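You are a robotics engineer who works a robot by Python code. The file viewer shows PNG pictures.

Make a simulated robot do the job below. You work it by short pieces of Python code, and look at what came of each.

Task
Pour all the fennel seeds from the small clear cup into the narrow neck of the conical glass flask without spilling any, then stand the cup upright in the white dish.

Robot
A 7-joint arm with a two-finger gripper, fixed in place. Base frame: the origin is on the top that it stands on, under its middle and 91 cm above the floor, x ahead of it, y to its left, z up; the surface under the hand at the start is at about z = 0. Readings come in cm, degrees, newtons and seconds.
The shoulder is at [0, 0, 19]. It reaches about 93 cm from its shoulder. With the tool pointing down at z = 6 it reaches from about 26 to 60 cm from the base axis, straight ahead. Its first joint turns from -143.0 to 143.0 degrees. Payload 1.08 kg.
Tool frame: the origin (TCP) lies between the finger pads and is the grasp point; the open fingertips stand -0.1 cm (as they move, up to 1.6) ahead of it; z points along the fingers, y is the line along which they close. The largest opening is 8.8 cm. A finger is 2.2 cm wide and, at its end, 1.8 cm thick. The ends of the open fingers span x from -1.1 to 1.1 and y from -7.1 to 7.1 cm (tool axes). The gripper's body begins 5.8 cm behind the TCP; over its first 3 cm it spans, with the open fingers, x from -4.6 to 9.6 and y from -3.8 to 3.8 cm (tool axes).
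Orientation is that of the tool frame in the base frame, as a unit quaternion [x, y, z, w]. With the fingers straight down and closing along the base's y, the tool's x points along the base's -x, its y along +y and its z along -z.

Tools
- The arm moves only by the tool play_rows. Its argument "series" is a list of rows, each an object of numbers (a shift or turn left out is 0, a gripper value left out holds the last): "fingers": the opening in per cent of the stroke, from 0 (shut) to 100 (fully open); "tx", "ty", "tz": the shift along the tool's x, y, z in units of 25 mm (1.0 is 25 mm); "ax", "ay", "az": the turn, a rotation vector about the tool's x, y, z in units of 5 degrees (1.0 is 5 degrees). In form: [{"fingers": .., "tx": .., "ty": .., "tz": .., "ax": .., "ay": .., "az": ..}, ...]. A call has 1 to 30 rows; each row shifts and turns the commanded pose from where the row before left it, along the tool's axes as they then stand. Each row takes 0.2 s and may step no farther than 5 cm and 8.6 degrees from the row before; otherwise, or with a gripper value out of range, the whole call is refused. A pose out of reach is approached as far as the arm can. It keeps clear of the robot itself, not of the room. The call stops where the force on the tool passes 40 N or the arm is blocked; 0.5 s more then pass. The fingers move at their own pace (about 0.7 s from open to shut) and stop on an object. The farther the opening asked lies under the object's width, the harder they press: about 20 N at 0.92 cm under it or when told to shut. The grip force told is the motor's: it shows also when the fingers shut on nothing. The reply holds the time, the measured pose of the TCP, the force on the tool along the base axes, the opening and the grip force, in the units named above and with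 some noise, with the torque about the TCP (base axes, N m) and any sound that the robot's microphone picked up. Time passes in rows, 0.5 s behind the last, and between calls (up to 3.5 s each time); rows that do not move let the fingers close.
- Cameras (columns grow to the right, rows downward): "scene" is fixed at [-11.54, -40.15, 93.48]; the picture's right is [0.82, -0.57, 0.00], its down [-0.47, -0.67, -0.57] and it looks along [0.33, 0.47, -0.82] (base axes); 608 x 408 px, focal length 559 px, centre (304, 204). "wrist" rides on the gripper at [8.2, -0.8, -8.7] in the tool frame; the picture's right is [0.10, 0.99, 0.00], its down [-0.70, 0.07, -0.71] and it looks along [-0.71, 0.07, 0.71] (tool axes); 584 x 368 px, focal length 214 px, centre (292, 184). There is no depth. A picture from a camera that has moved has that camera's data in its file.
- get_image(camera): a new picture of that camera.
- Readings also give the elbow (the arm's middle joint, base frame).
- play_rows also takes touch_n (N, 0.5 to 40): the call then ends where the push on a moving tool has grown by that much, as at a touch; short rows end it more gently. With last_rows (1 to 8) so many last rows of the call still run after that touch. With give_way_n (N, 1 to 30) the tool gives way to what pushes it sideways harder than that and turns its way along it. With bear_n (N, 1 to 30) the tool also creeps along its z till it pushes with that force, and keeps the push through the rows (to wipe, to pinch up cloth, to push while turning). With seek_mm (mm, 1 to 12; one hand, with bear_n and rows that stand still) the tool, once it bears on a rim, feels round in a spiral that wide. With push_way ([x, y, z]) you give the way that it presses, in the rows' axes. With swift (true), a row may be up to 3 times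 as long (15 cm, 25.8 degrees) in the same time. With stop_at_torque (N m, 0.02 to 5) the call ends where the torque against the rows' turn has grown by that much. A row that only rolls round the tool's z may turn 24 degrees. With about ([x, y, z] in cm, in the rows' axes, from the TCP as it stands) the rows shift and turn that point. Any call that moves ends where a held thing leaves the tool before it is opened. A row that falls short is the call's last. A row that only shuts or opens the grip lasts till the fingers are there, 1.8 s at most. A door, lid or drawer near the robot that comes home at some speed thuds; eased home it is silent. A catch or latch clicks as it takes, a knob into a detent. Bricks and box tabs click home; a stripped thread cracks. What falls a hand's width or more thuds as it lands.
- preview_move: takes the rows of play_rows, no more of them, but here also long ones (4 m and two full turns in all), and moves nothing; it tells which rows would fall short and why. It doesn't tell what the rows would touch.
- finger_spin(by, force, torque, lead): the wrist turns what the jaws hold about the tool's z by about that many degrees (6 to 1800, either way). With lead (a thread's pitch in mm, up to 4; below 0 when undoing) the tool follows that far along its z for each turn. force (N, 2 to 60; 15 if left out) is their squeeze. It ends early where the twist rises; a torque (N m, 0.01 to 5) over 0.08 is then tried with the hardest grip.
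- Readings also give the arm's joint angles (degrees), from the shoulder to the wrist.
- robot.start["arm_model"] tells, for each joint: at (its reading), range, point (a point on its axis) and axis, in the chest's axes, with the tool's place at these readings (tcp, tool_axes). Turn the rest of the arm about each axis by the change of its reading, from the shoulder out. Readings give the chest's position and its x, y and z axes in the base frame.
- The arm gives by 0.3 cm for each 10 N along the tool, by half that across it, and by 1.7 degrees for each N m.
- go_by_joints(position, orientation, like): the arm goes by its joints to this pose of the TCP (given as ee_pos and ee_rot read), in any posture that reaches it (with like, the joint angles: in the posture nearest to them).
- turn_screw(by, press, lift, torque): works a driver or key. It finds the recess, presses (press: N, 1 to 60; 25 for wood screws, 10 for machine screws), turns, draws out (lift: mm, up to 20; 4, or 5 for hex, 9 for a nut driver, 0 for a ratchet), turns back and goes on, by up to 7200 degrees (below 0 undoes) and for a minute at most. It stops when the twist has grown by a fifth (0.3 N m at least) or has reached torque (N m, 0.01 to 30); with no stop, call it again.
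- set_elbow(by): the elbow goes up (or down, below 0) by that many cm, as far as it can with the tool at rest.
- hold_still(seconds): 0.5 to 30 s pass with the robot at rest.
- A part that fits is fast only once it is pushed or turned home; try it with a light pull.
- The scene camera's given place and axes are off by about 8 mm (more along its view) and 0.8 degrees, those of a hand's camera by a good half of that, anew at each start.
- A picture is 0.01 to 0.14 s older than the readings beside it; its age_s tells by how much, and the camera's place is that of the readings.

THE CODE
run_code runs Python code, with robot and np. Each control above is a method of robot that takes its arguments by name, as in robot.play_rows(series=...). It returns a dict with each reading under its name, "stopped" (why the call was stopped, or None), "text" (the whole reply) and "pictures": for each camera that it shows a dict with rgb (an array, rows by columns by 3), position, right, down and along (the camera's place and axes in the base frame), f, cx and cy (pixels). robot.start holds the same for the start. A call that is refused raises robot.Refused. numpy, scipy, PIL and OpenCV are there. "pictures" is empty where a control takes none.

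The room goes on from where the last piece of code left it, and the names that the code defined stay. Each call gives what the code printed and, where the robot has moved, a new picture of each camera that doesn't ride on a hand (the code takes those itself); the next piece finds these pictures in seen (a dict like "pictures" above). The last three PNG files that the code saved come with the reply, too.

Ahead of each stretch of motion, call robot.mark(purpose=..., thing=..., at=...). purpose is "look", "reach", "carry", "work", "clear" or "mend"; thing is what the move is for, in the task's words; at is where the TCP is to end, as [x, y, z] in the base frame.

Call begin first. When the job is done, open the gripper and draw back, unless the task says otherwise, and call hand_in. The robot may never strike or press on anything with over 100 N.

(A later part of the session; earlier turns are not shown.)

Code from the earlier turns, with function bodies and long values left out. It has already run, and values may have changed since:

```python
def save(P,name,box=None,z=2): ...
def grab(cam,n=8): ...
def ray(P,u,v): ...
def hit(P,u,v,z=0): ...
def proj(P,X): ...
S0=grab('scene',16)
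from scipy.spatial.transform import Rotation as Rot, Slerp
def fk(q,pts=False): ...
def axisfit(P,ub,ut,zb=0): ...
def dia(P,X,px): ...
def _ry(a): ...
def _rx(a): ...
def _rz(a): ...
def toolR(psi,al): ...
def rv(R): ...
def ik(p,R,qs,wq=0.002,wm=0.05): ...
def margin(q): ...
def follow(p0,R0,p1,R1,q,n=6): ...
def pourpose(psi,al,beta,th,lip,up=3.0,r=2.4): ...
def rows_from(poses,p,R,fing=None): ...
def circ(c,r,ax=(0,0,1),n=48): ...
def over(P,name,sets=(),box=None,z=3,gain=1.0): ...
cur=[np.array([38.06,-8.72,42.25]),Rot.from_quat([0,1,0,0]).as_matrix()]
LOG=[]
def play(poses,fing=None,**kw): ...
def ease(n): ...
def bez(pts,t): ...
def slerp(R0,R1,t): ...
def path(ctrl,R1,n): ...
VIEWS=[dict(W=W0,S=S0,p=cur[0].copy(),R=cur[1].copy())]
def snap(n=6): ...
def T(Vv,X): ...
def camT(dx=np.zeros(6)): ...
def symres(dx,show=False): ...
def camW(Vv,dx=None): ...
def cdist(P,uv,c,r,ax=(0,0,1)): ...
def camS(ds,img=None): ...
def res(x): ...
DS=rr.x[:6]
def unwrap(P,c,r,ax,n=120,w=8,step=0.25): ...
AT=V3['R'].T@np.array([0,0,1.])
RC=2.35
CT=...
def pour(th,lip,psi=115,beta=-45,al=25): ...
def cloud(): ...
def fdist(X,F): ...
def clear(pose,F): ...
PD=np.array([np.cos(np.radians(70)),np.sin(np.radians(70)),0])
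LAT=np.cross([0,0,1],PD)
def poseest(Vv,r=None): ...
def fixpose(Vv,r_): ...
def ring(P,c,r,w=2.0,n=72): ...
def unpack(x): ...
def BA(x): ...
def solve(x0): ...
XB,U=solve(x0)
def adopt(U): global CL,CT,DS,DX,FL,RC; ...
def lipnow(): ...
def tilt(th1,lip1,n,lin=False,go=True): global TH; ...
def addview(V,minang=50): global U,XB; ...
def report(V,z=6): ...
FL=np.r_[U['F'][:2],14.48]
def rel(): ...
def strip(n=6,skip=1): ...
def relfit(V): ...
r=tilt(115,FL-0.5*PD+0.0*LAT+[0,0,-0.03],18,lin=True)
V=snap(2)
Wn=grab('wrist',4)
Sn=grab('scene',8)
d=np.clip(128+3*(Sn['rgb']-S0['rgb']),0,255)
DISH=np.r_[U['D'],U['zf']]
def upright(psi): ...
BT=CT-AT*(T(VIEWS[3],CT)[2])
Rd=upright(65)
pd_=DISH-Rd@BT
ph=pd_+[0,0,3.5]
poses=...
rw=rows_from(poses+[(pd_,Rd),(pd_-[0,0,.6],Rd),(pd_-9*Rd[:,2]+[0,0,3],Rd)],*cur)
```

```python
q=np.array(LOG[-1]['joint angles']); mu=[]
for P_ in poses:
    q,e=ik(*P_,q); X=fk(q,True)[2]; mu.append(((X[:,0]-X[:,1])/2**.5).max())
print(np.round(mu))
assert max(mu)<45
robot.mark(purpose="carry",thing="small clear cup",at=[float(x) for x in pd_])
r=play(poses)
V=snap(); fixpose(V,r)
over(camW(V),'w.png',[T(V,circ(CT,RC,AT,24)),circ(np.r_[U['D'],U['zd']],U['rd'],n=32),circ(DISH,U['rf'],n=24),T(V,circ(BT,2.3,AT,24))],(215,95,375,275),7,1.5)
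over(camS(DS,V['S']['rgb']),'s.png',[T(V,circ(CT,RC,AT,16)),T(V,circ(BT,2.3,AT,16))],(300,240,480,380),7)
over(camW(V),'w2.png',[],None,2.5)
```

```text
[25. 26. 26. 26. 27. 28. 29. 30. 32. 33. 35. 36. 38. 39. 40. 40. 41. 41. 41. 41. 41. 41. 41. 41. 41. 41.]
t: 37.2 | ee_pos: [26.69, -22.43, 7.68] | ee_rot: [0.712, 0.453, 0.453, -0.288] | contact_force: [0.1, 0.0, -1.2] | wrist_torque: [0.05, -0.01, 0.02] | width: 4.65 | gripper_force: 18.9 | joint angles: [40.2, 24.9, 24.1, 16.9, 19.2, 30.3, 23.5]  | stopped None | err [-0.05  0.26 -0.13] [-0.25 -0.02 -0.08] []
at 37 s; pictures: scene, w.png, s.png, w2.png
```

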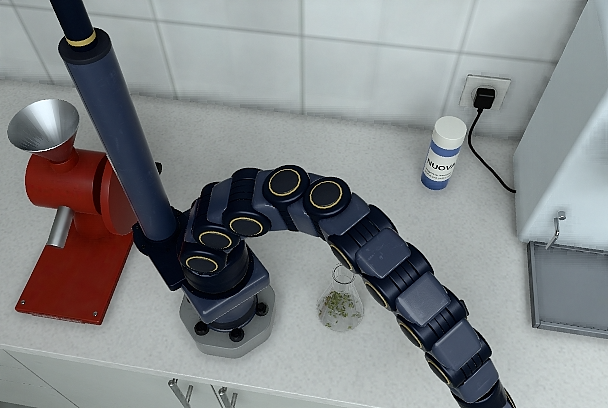

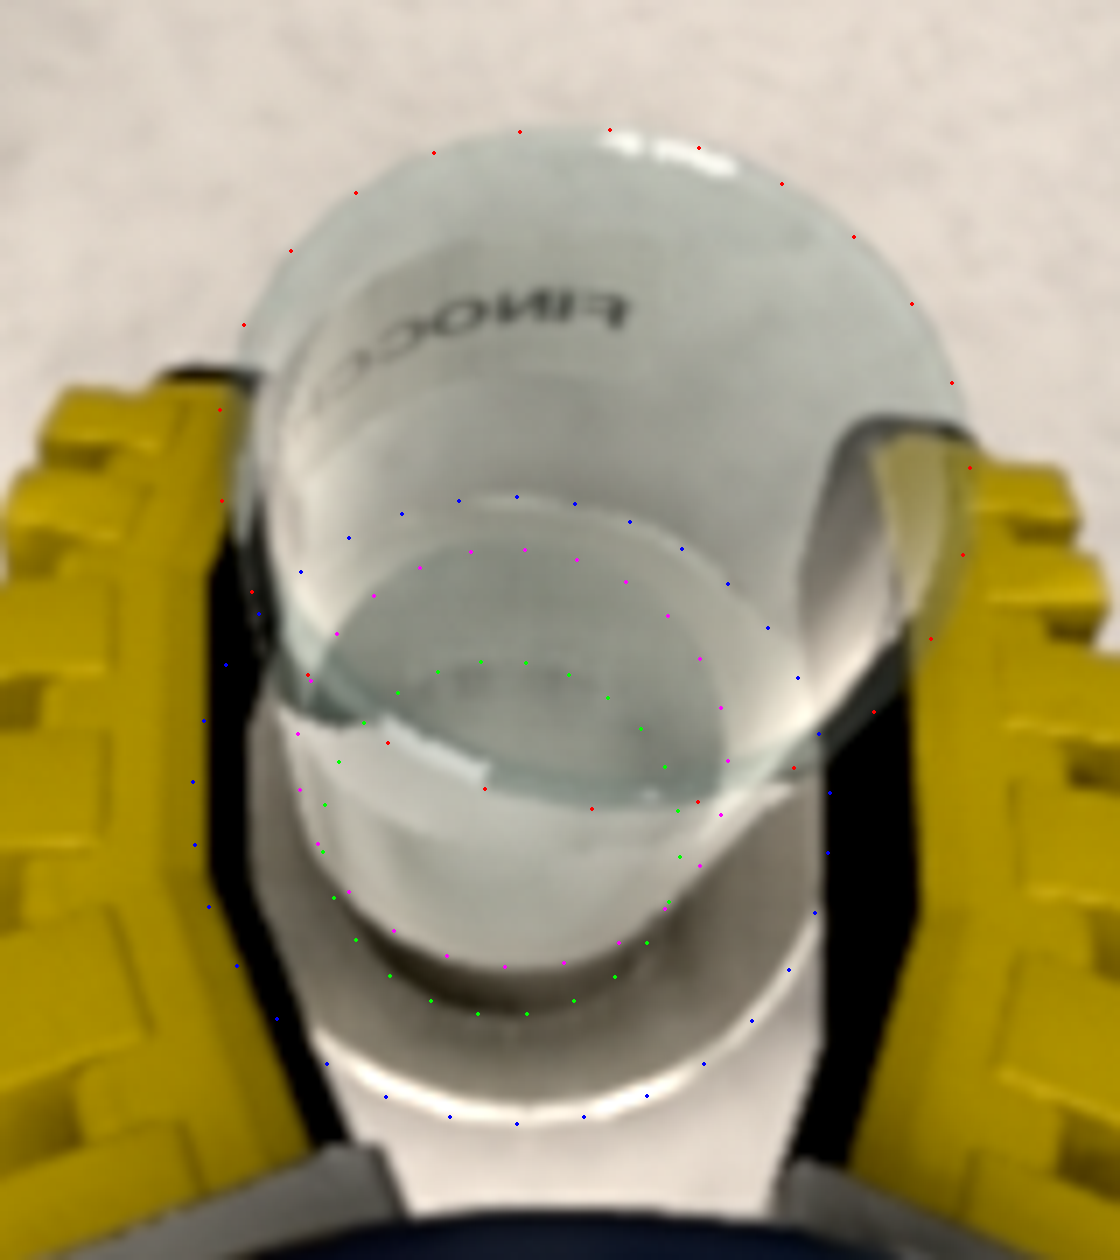

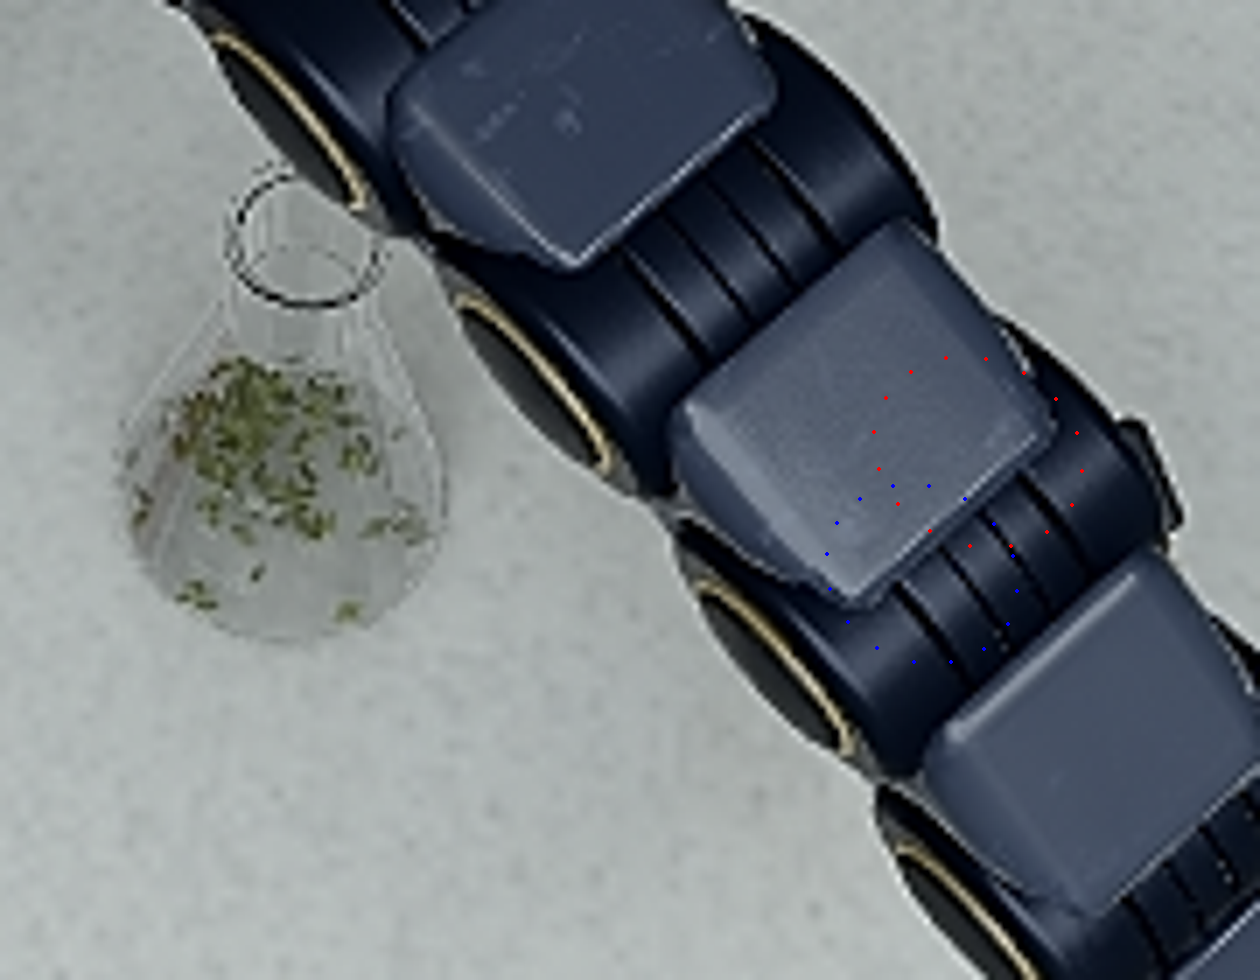

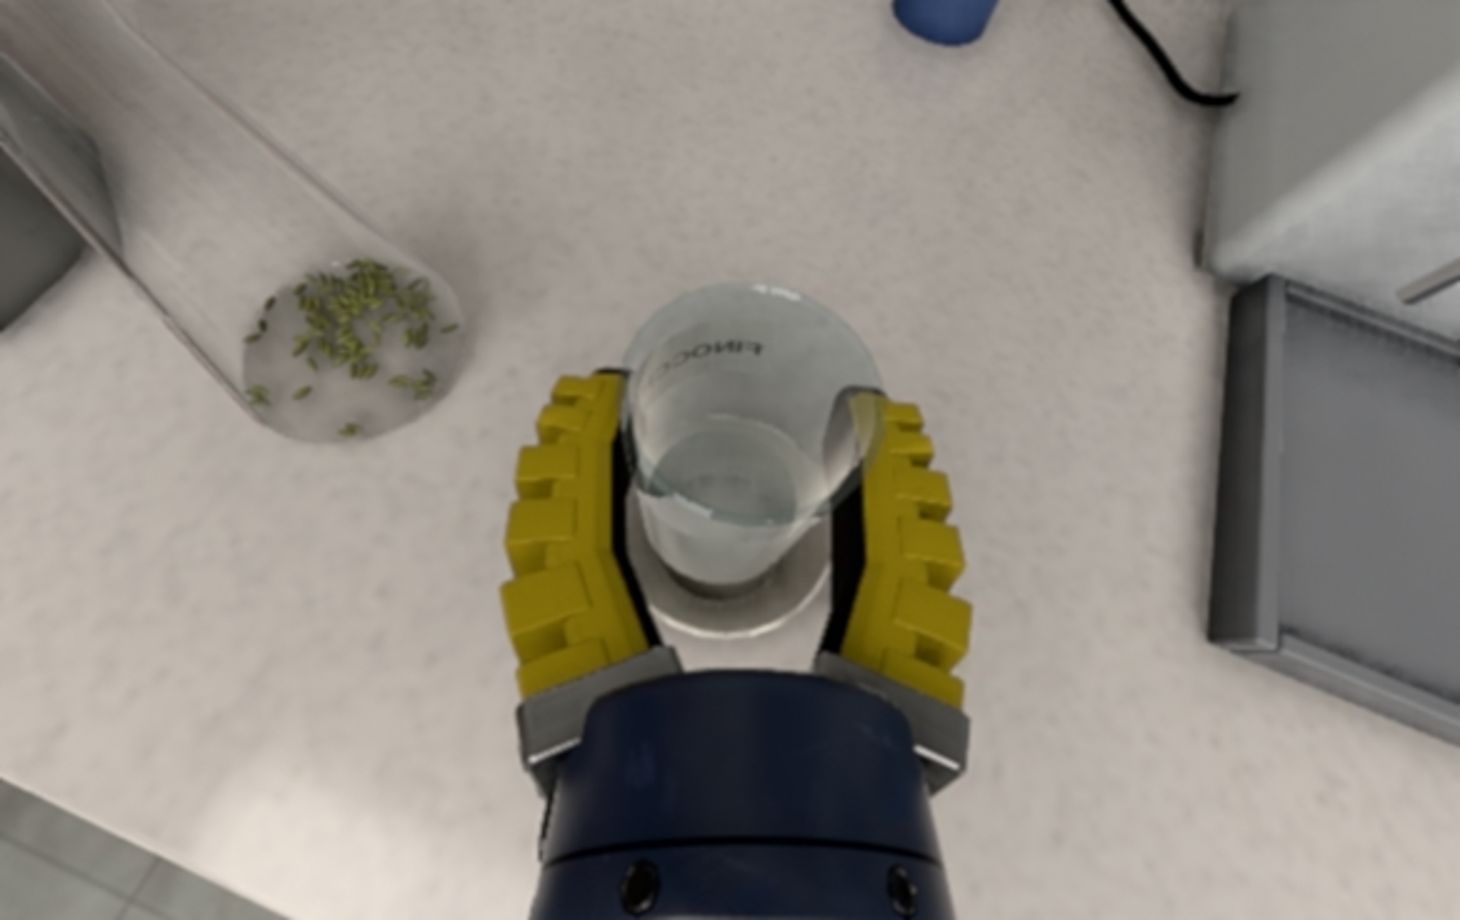

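```python
off=V['p']-cur[0]; print(off, T(V,BT))
tgt=pd_-np.r_[off[:2]*.8,0]
hs=[3.3,2.95,2.5,2.05,1.6,1.2,.9,.65,.48,.36,.27,.19,.11,.03,-.05,-.13,-.21,-.29]
p0=cur[0].copy()
poses=[(np.r_[(p0+(tgt-p0)*min(1,(i+1)/4))[:2],tgt[2]+h],Rd) for i,h in enumerate(hs)]
robot.mark(purpose="carry",thing="small clear cup",at=[float(x) for x in tgt])
r=play(poses,touch_n=2.0); print(r['text'])
V=snap(); print(fk(np.array(r['joint angles']))[0],tgt)
over(camW(V),'w.png',[T(V,circ(CT,RC,AT,24)),circ(np.r_[U['D'],U['zd']],U['rd'],n=32),circ(DISH,U['rf'],n=24),T(V,circ(BT,2.3,AT,24))],(215,95,375,275),7,1.5)
```

```text
[-0.03107803  0.20463104 -0.11863561] [ 26.57234763 -22.71917447   3.80089911]
t: 40.7 | ee_pos: [26.8, -22.66, 4.43] | ee_rot: [0.712, 0.453, 0.453, -0.288] | contact_force: [0.0, -0.6, 0.1] | wrist_torque: [0.01, -0.04, -0.01] | width: 4.65 | gripper_force: 18.4 | joint angles: [38.3, 27.4, 23.9, 15.3, 23.5, 31.0, 20.2]  | stopped stopped in row 15: the force on the tool changed by as much as was asked; the commanded pose now lies on the row's line, as far along as the tool got | err [0.04 0.2  0.41] [-0.25 -0.02 -0.08] []
t: 40.7
ee_pos: [26.8, -22.66, 4.43]
ee_rot: [0.712, 0.453, 0.453, -0.288]
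contact_force: [0.0, -0.6, 0.1]
wrist_torque: [0.01, -0.04, -0.01]
width: 4.65
gripper_force: 18.4
joint angles: [38.3, 27.4, 23.9, 15.3, 23.5, 31.0, 20.2]
elbow: [14.85, -33.09, 30.53]
joints allow a turn about the tool's z of: [150.0, -190.0]
chest position: [-0.02, 0.08, 27.56]
chest axes: [[1.0, 0.0, 0.0], [0.0, 1.0, 0.0], [0.0, 0.0, 1.0]]
stopped in row 15: the force on the tool changed by as much as was asked; the commanded pose now lies on the row's line, as far along as the tool got
[ 26.75949292 -22.75627035   4.3530229 ] [ 26.76380863 -22.85633199   4.31302213]
at 41 s; pictures: scene, w.png
```

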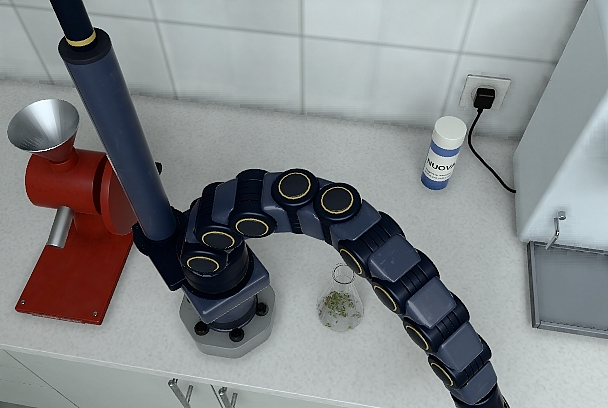

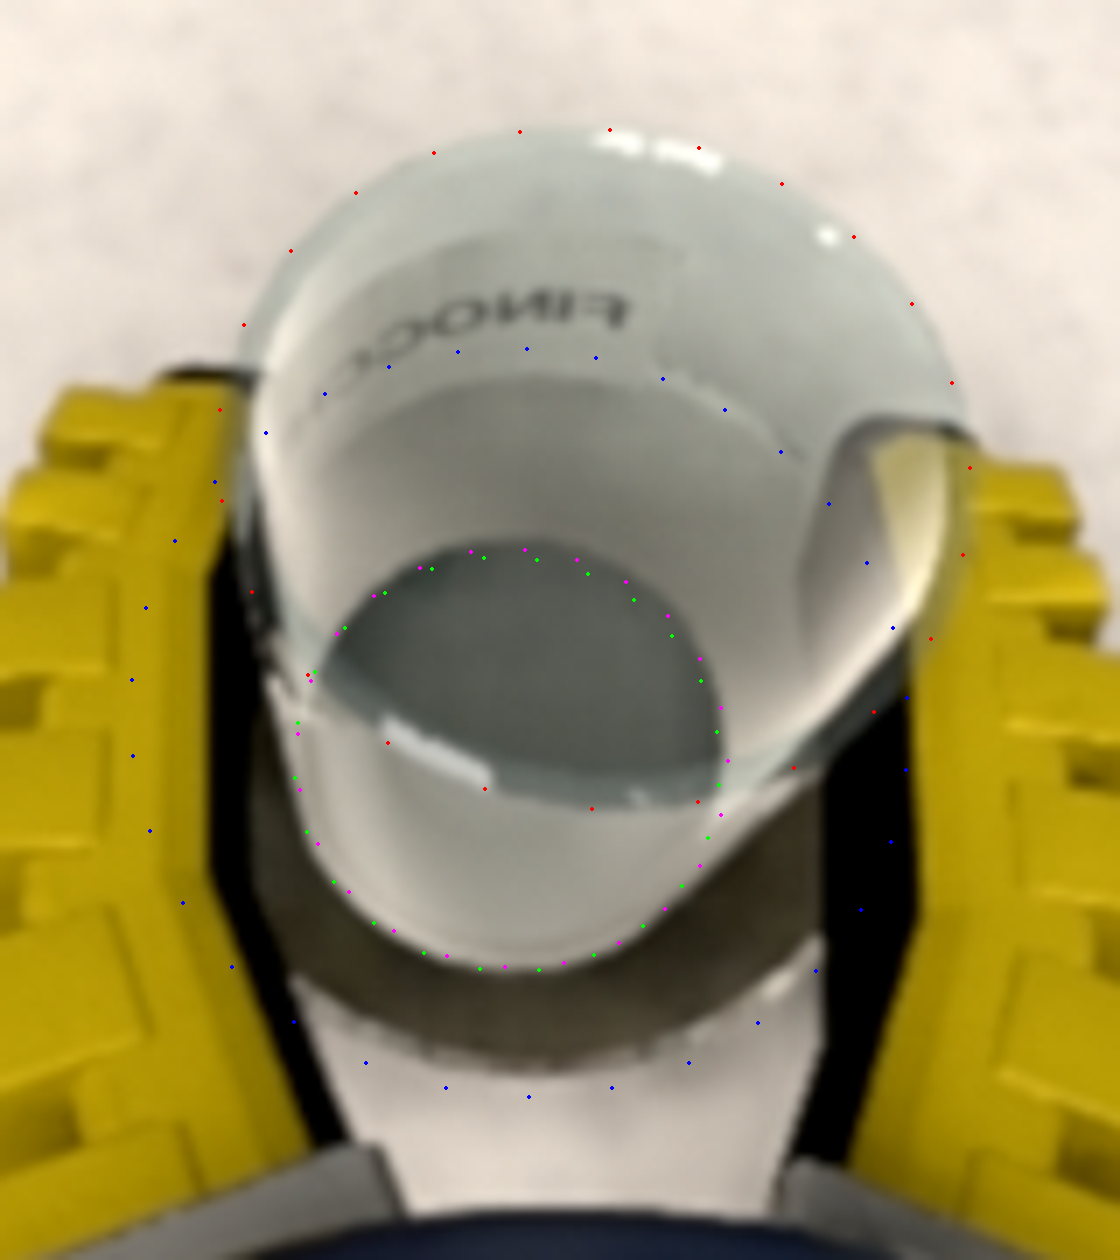

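```python
cur[0]=np.array([tgt[0],tgt[1],4.37]); p0=cur[0].copy()
pe=p0-10*Rd[:,2]+[0,0,11]
poses=[(p0,Rd)]*4+path([p0-7*Rd[:,2]+[0,0,1.5],pe],Rd,12)
fing=[49,56,66,78,86,92,100]+[None]*9
pv=robot.preview_move(series=rows_from(poses,*cur,fing))['text']; print(pv)
assert 'every row' in pv
robot.mark(purpose="clear",thing="small clear cup",at=[float(x) for x in pe])
r=play(poses,fing); print(r['text'])
V=snap(); fixpose(V,r)
over(camW(V),'w.png',[],None,2.5)
uv=proj(camW(V),DISH+[0,0,3]).astype(int)
over(camW(V),'a.png',[circ(DISH+[0,0,7.05],RC,n=24),circ(np.r_[U['D'],U['zd']],U['rd'],n=24),circ(DISH,2.3,n=16)],(uv[0]-45,max(0,uv[1]-45),uv[0]+45,uv[1]+45),11,1.5)
over(V['S'],'s.png',[],(250,200,560,408),4.5)
```

```text
every row is in reach
t: 44.5 | ee_pos: [22.9, -30.83, 19.42] | ee_rot: [0.711, 0.454, 0.452, -0.289] | contact_force: [-0.1, 0.1, 0.4] | wrist_torque: [-0.03, 0.01, 0.0] | width: 8.77 | gripper_force: 0.0 | joint angles: [56.2, 21.9, 16.2, 13.2, 21.3, 37.9, 33.9]  | stopped None | err [-0.04  0.25 -0.15] [-0.24  0.03  0.14] []
t: 44.5
ee_pos: [22.9, -30.83, 19.42]
ee_rot: [0.711, 0.454, 0.452, -0.289]
contact_force: [-0.1, 0.1, 0.4]
wrist_torque: [-0.03, 0.01, 0.0]
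width: 8.77
gripper_force: 0.0
joint angles: [56.2, 21.9, 16.2, 13.2, 21.3, 37.9, 33.9]
elbow: [9.02, -35.56, 41.87]
joints allow a turn about the tool's z of: [130.0, -200.0]
chest position: [-0.02, 0.08, 27.56]
chest axes: [[1.0, 0.0, 0.0], [0.0, 1.0, 0.0], [0.0, 0.0, 1.0]]
at 45 s; pictures: scene, w.png, a.png, s.png
```

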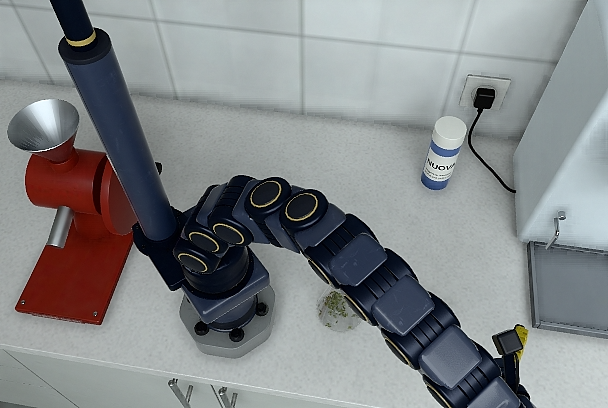

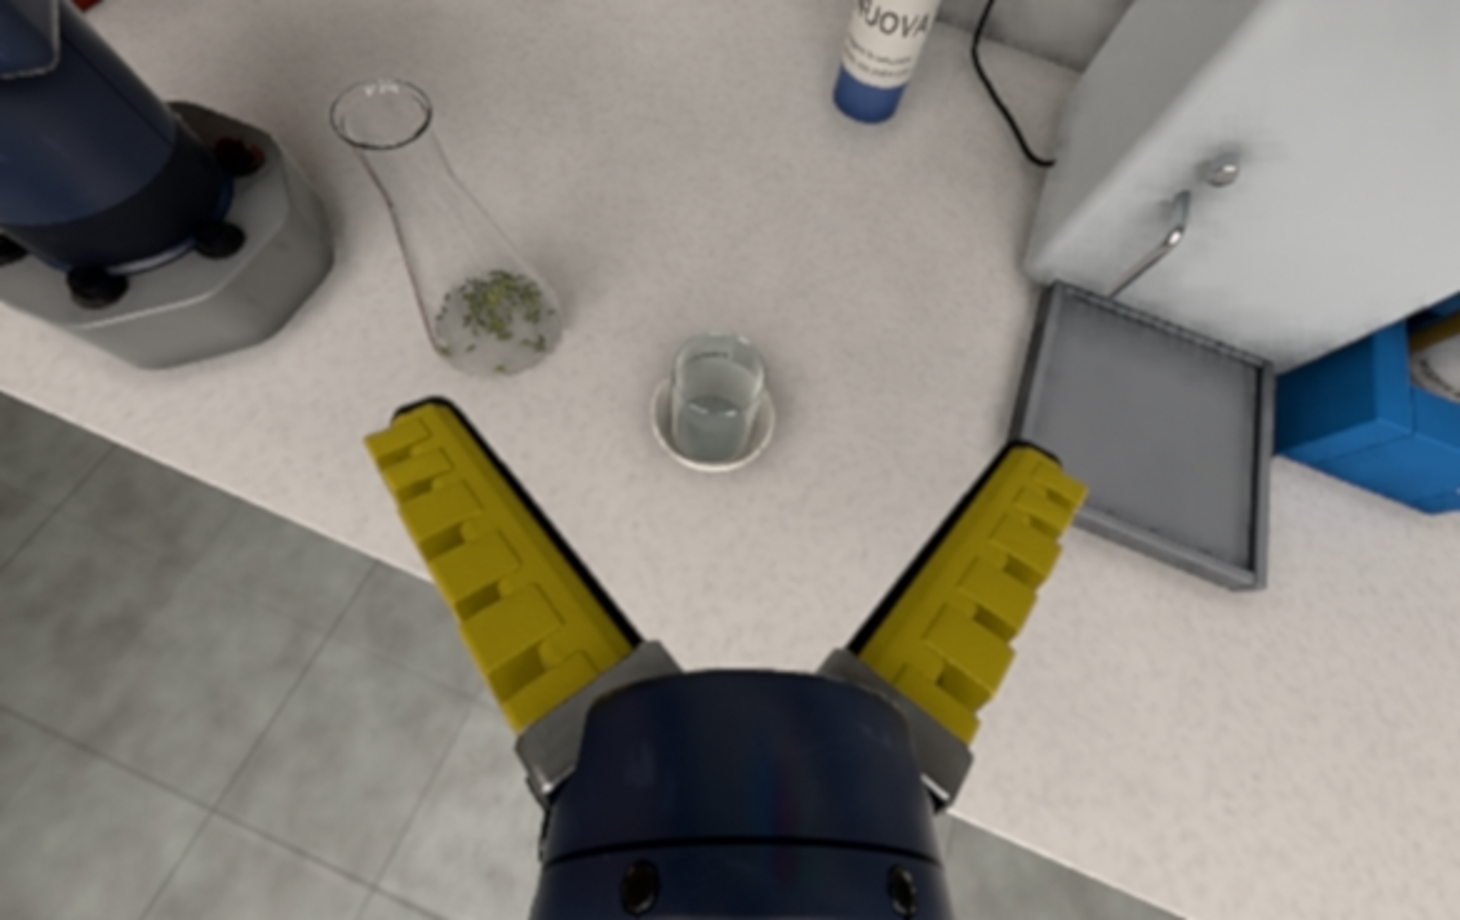

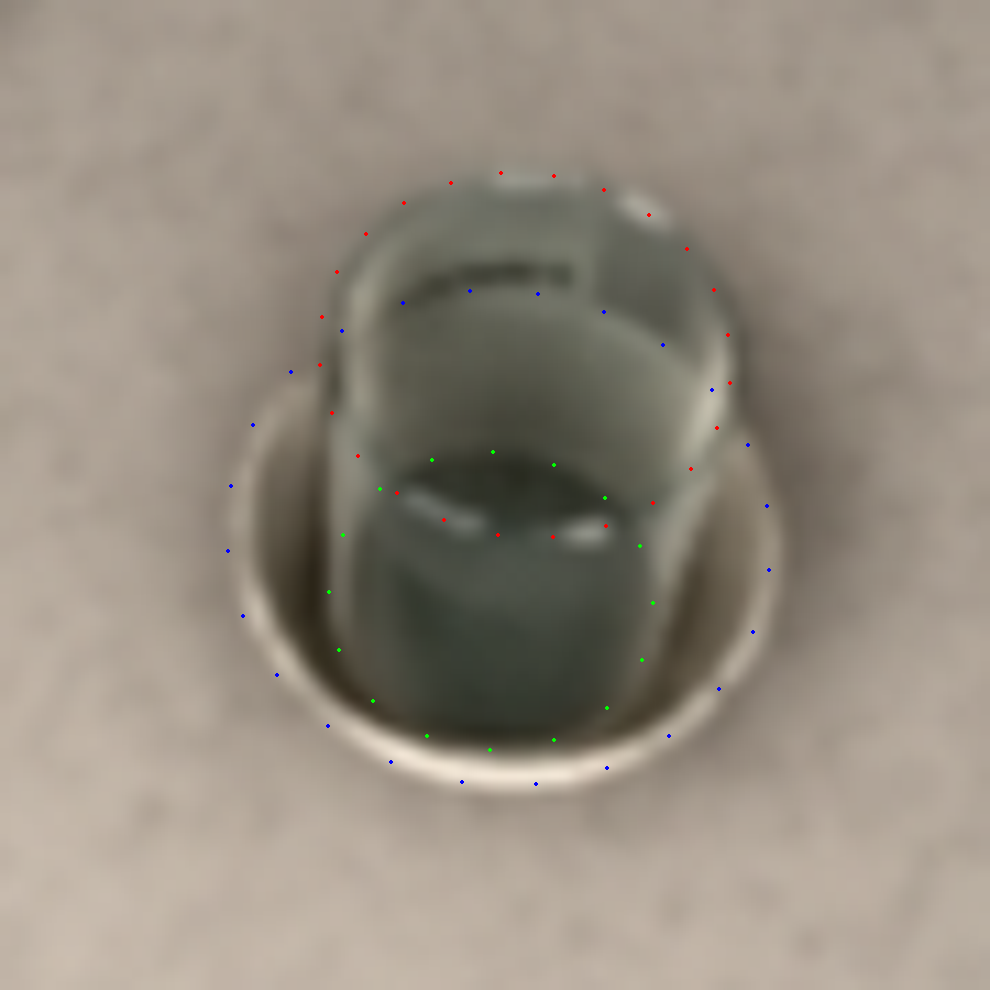

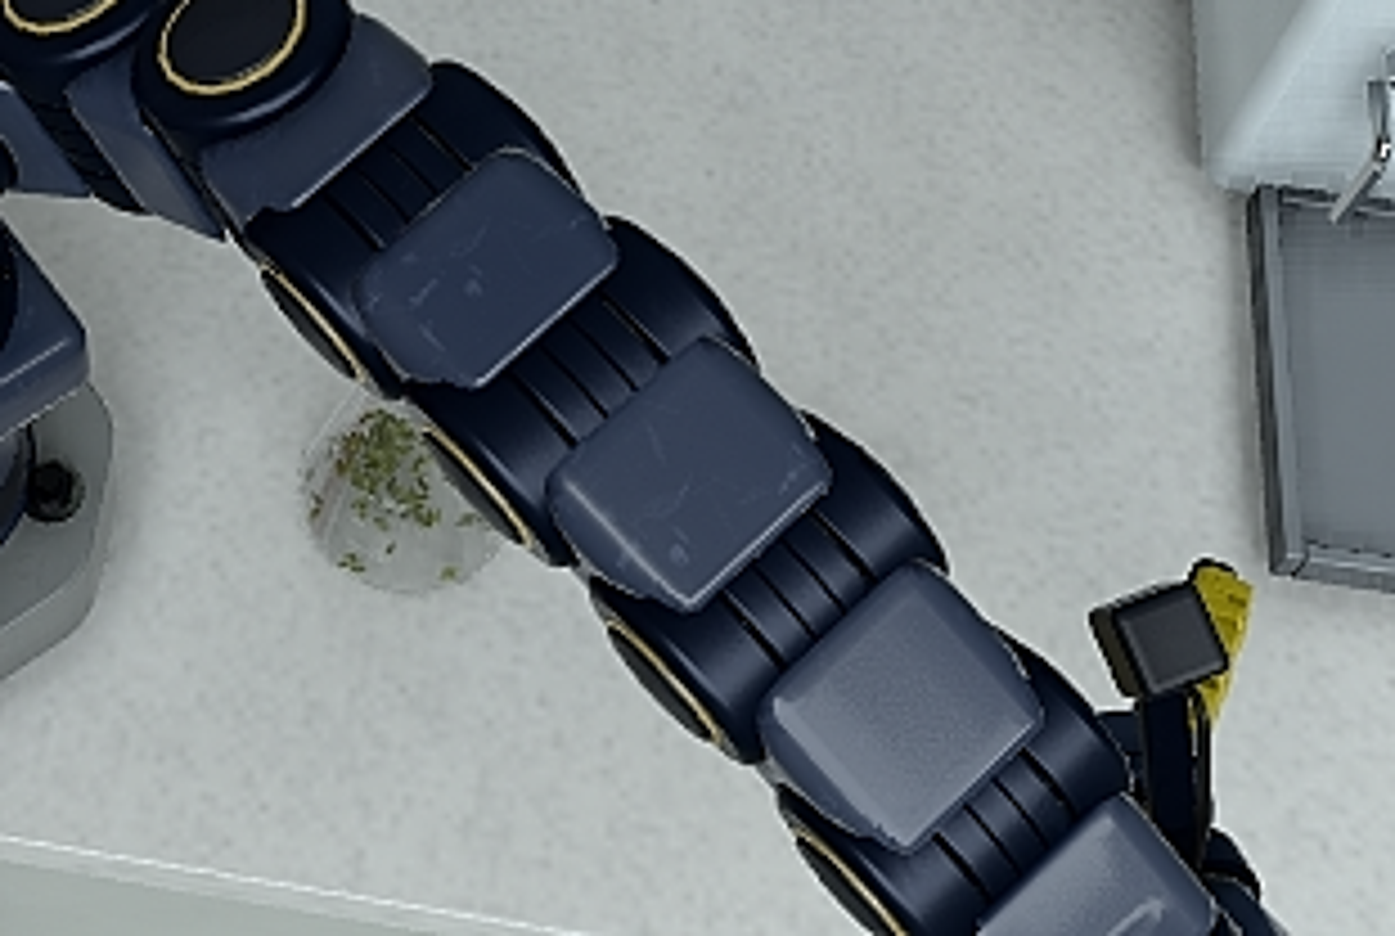

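Request:
hand_in()

```text
Handed in.
```

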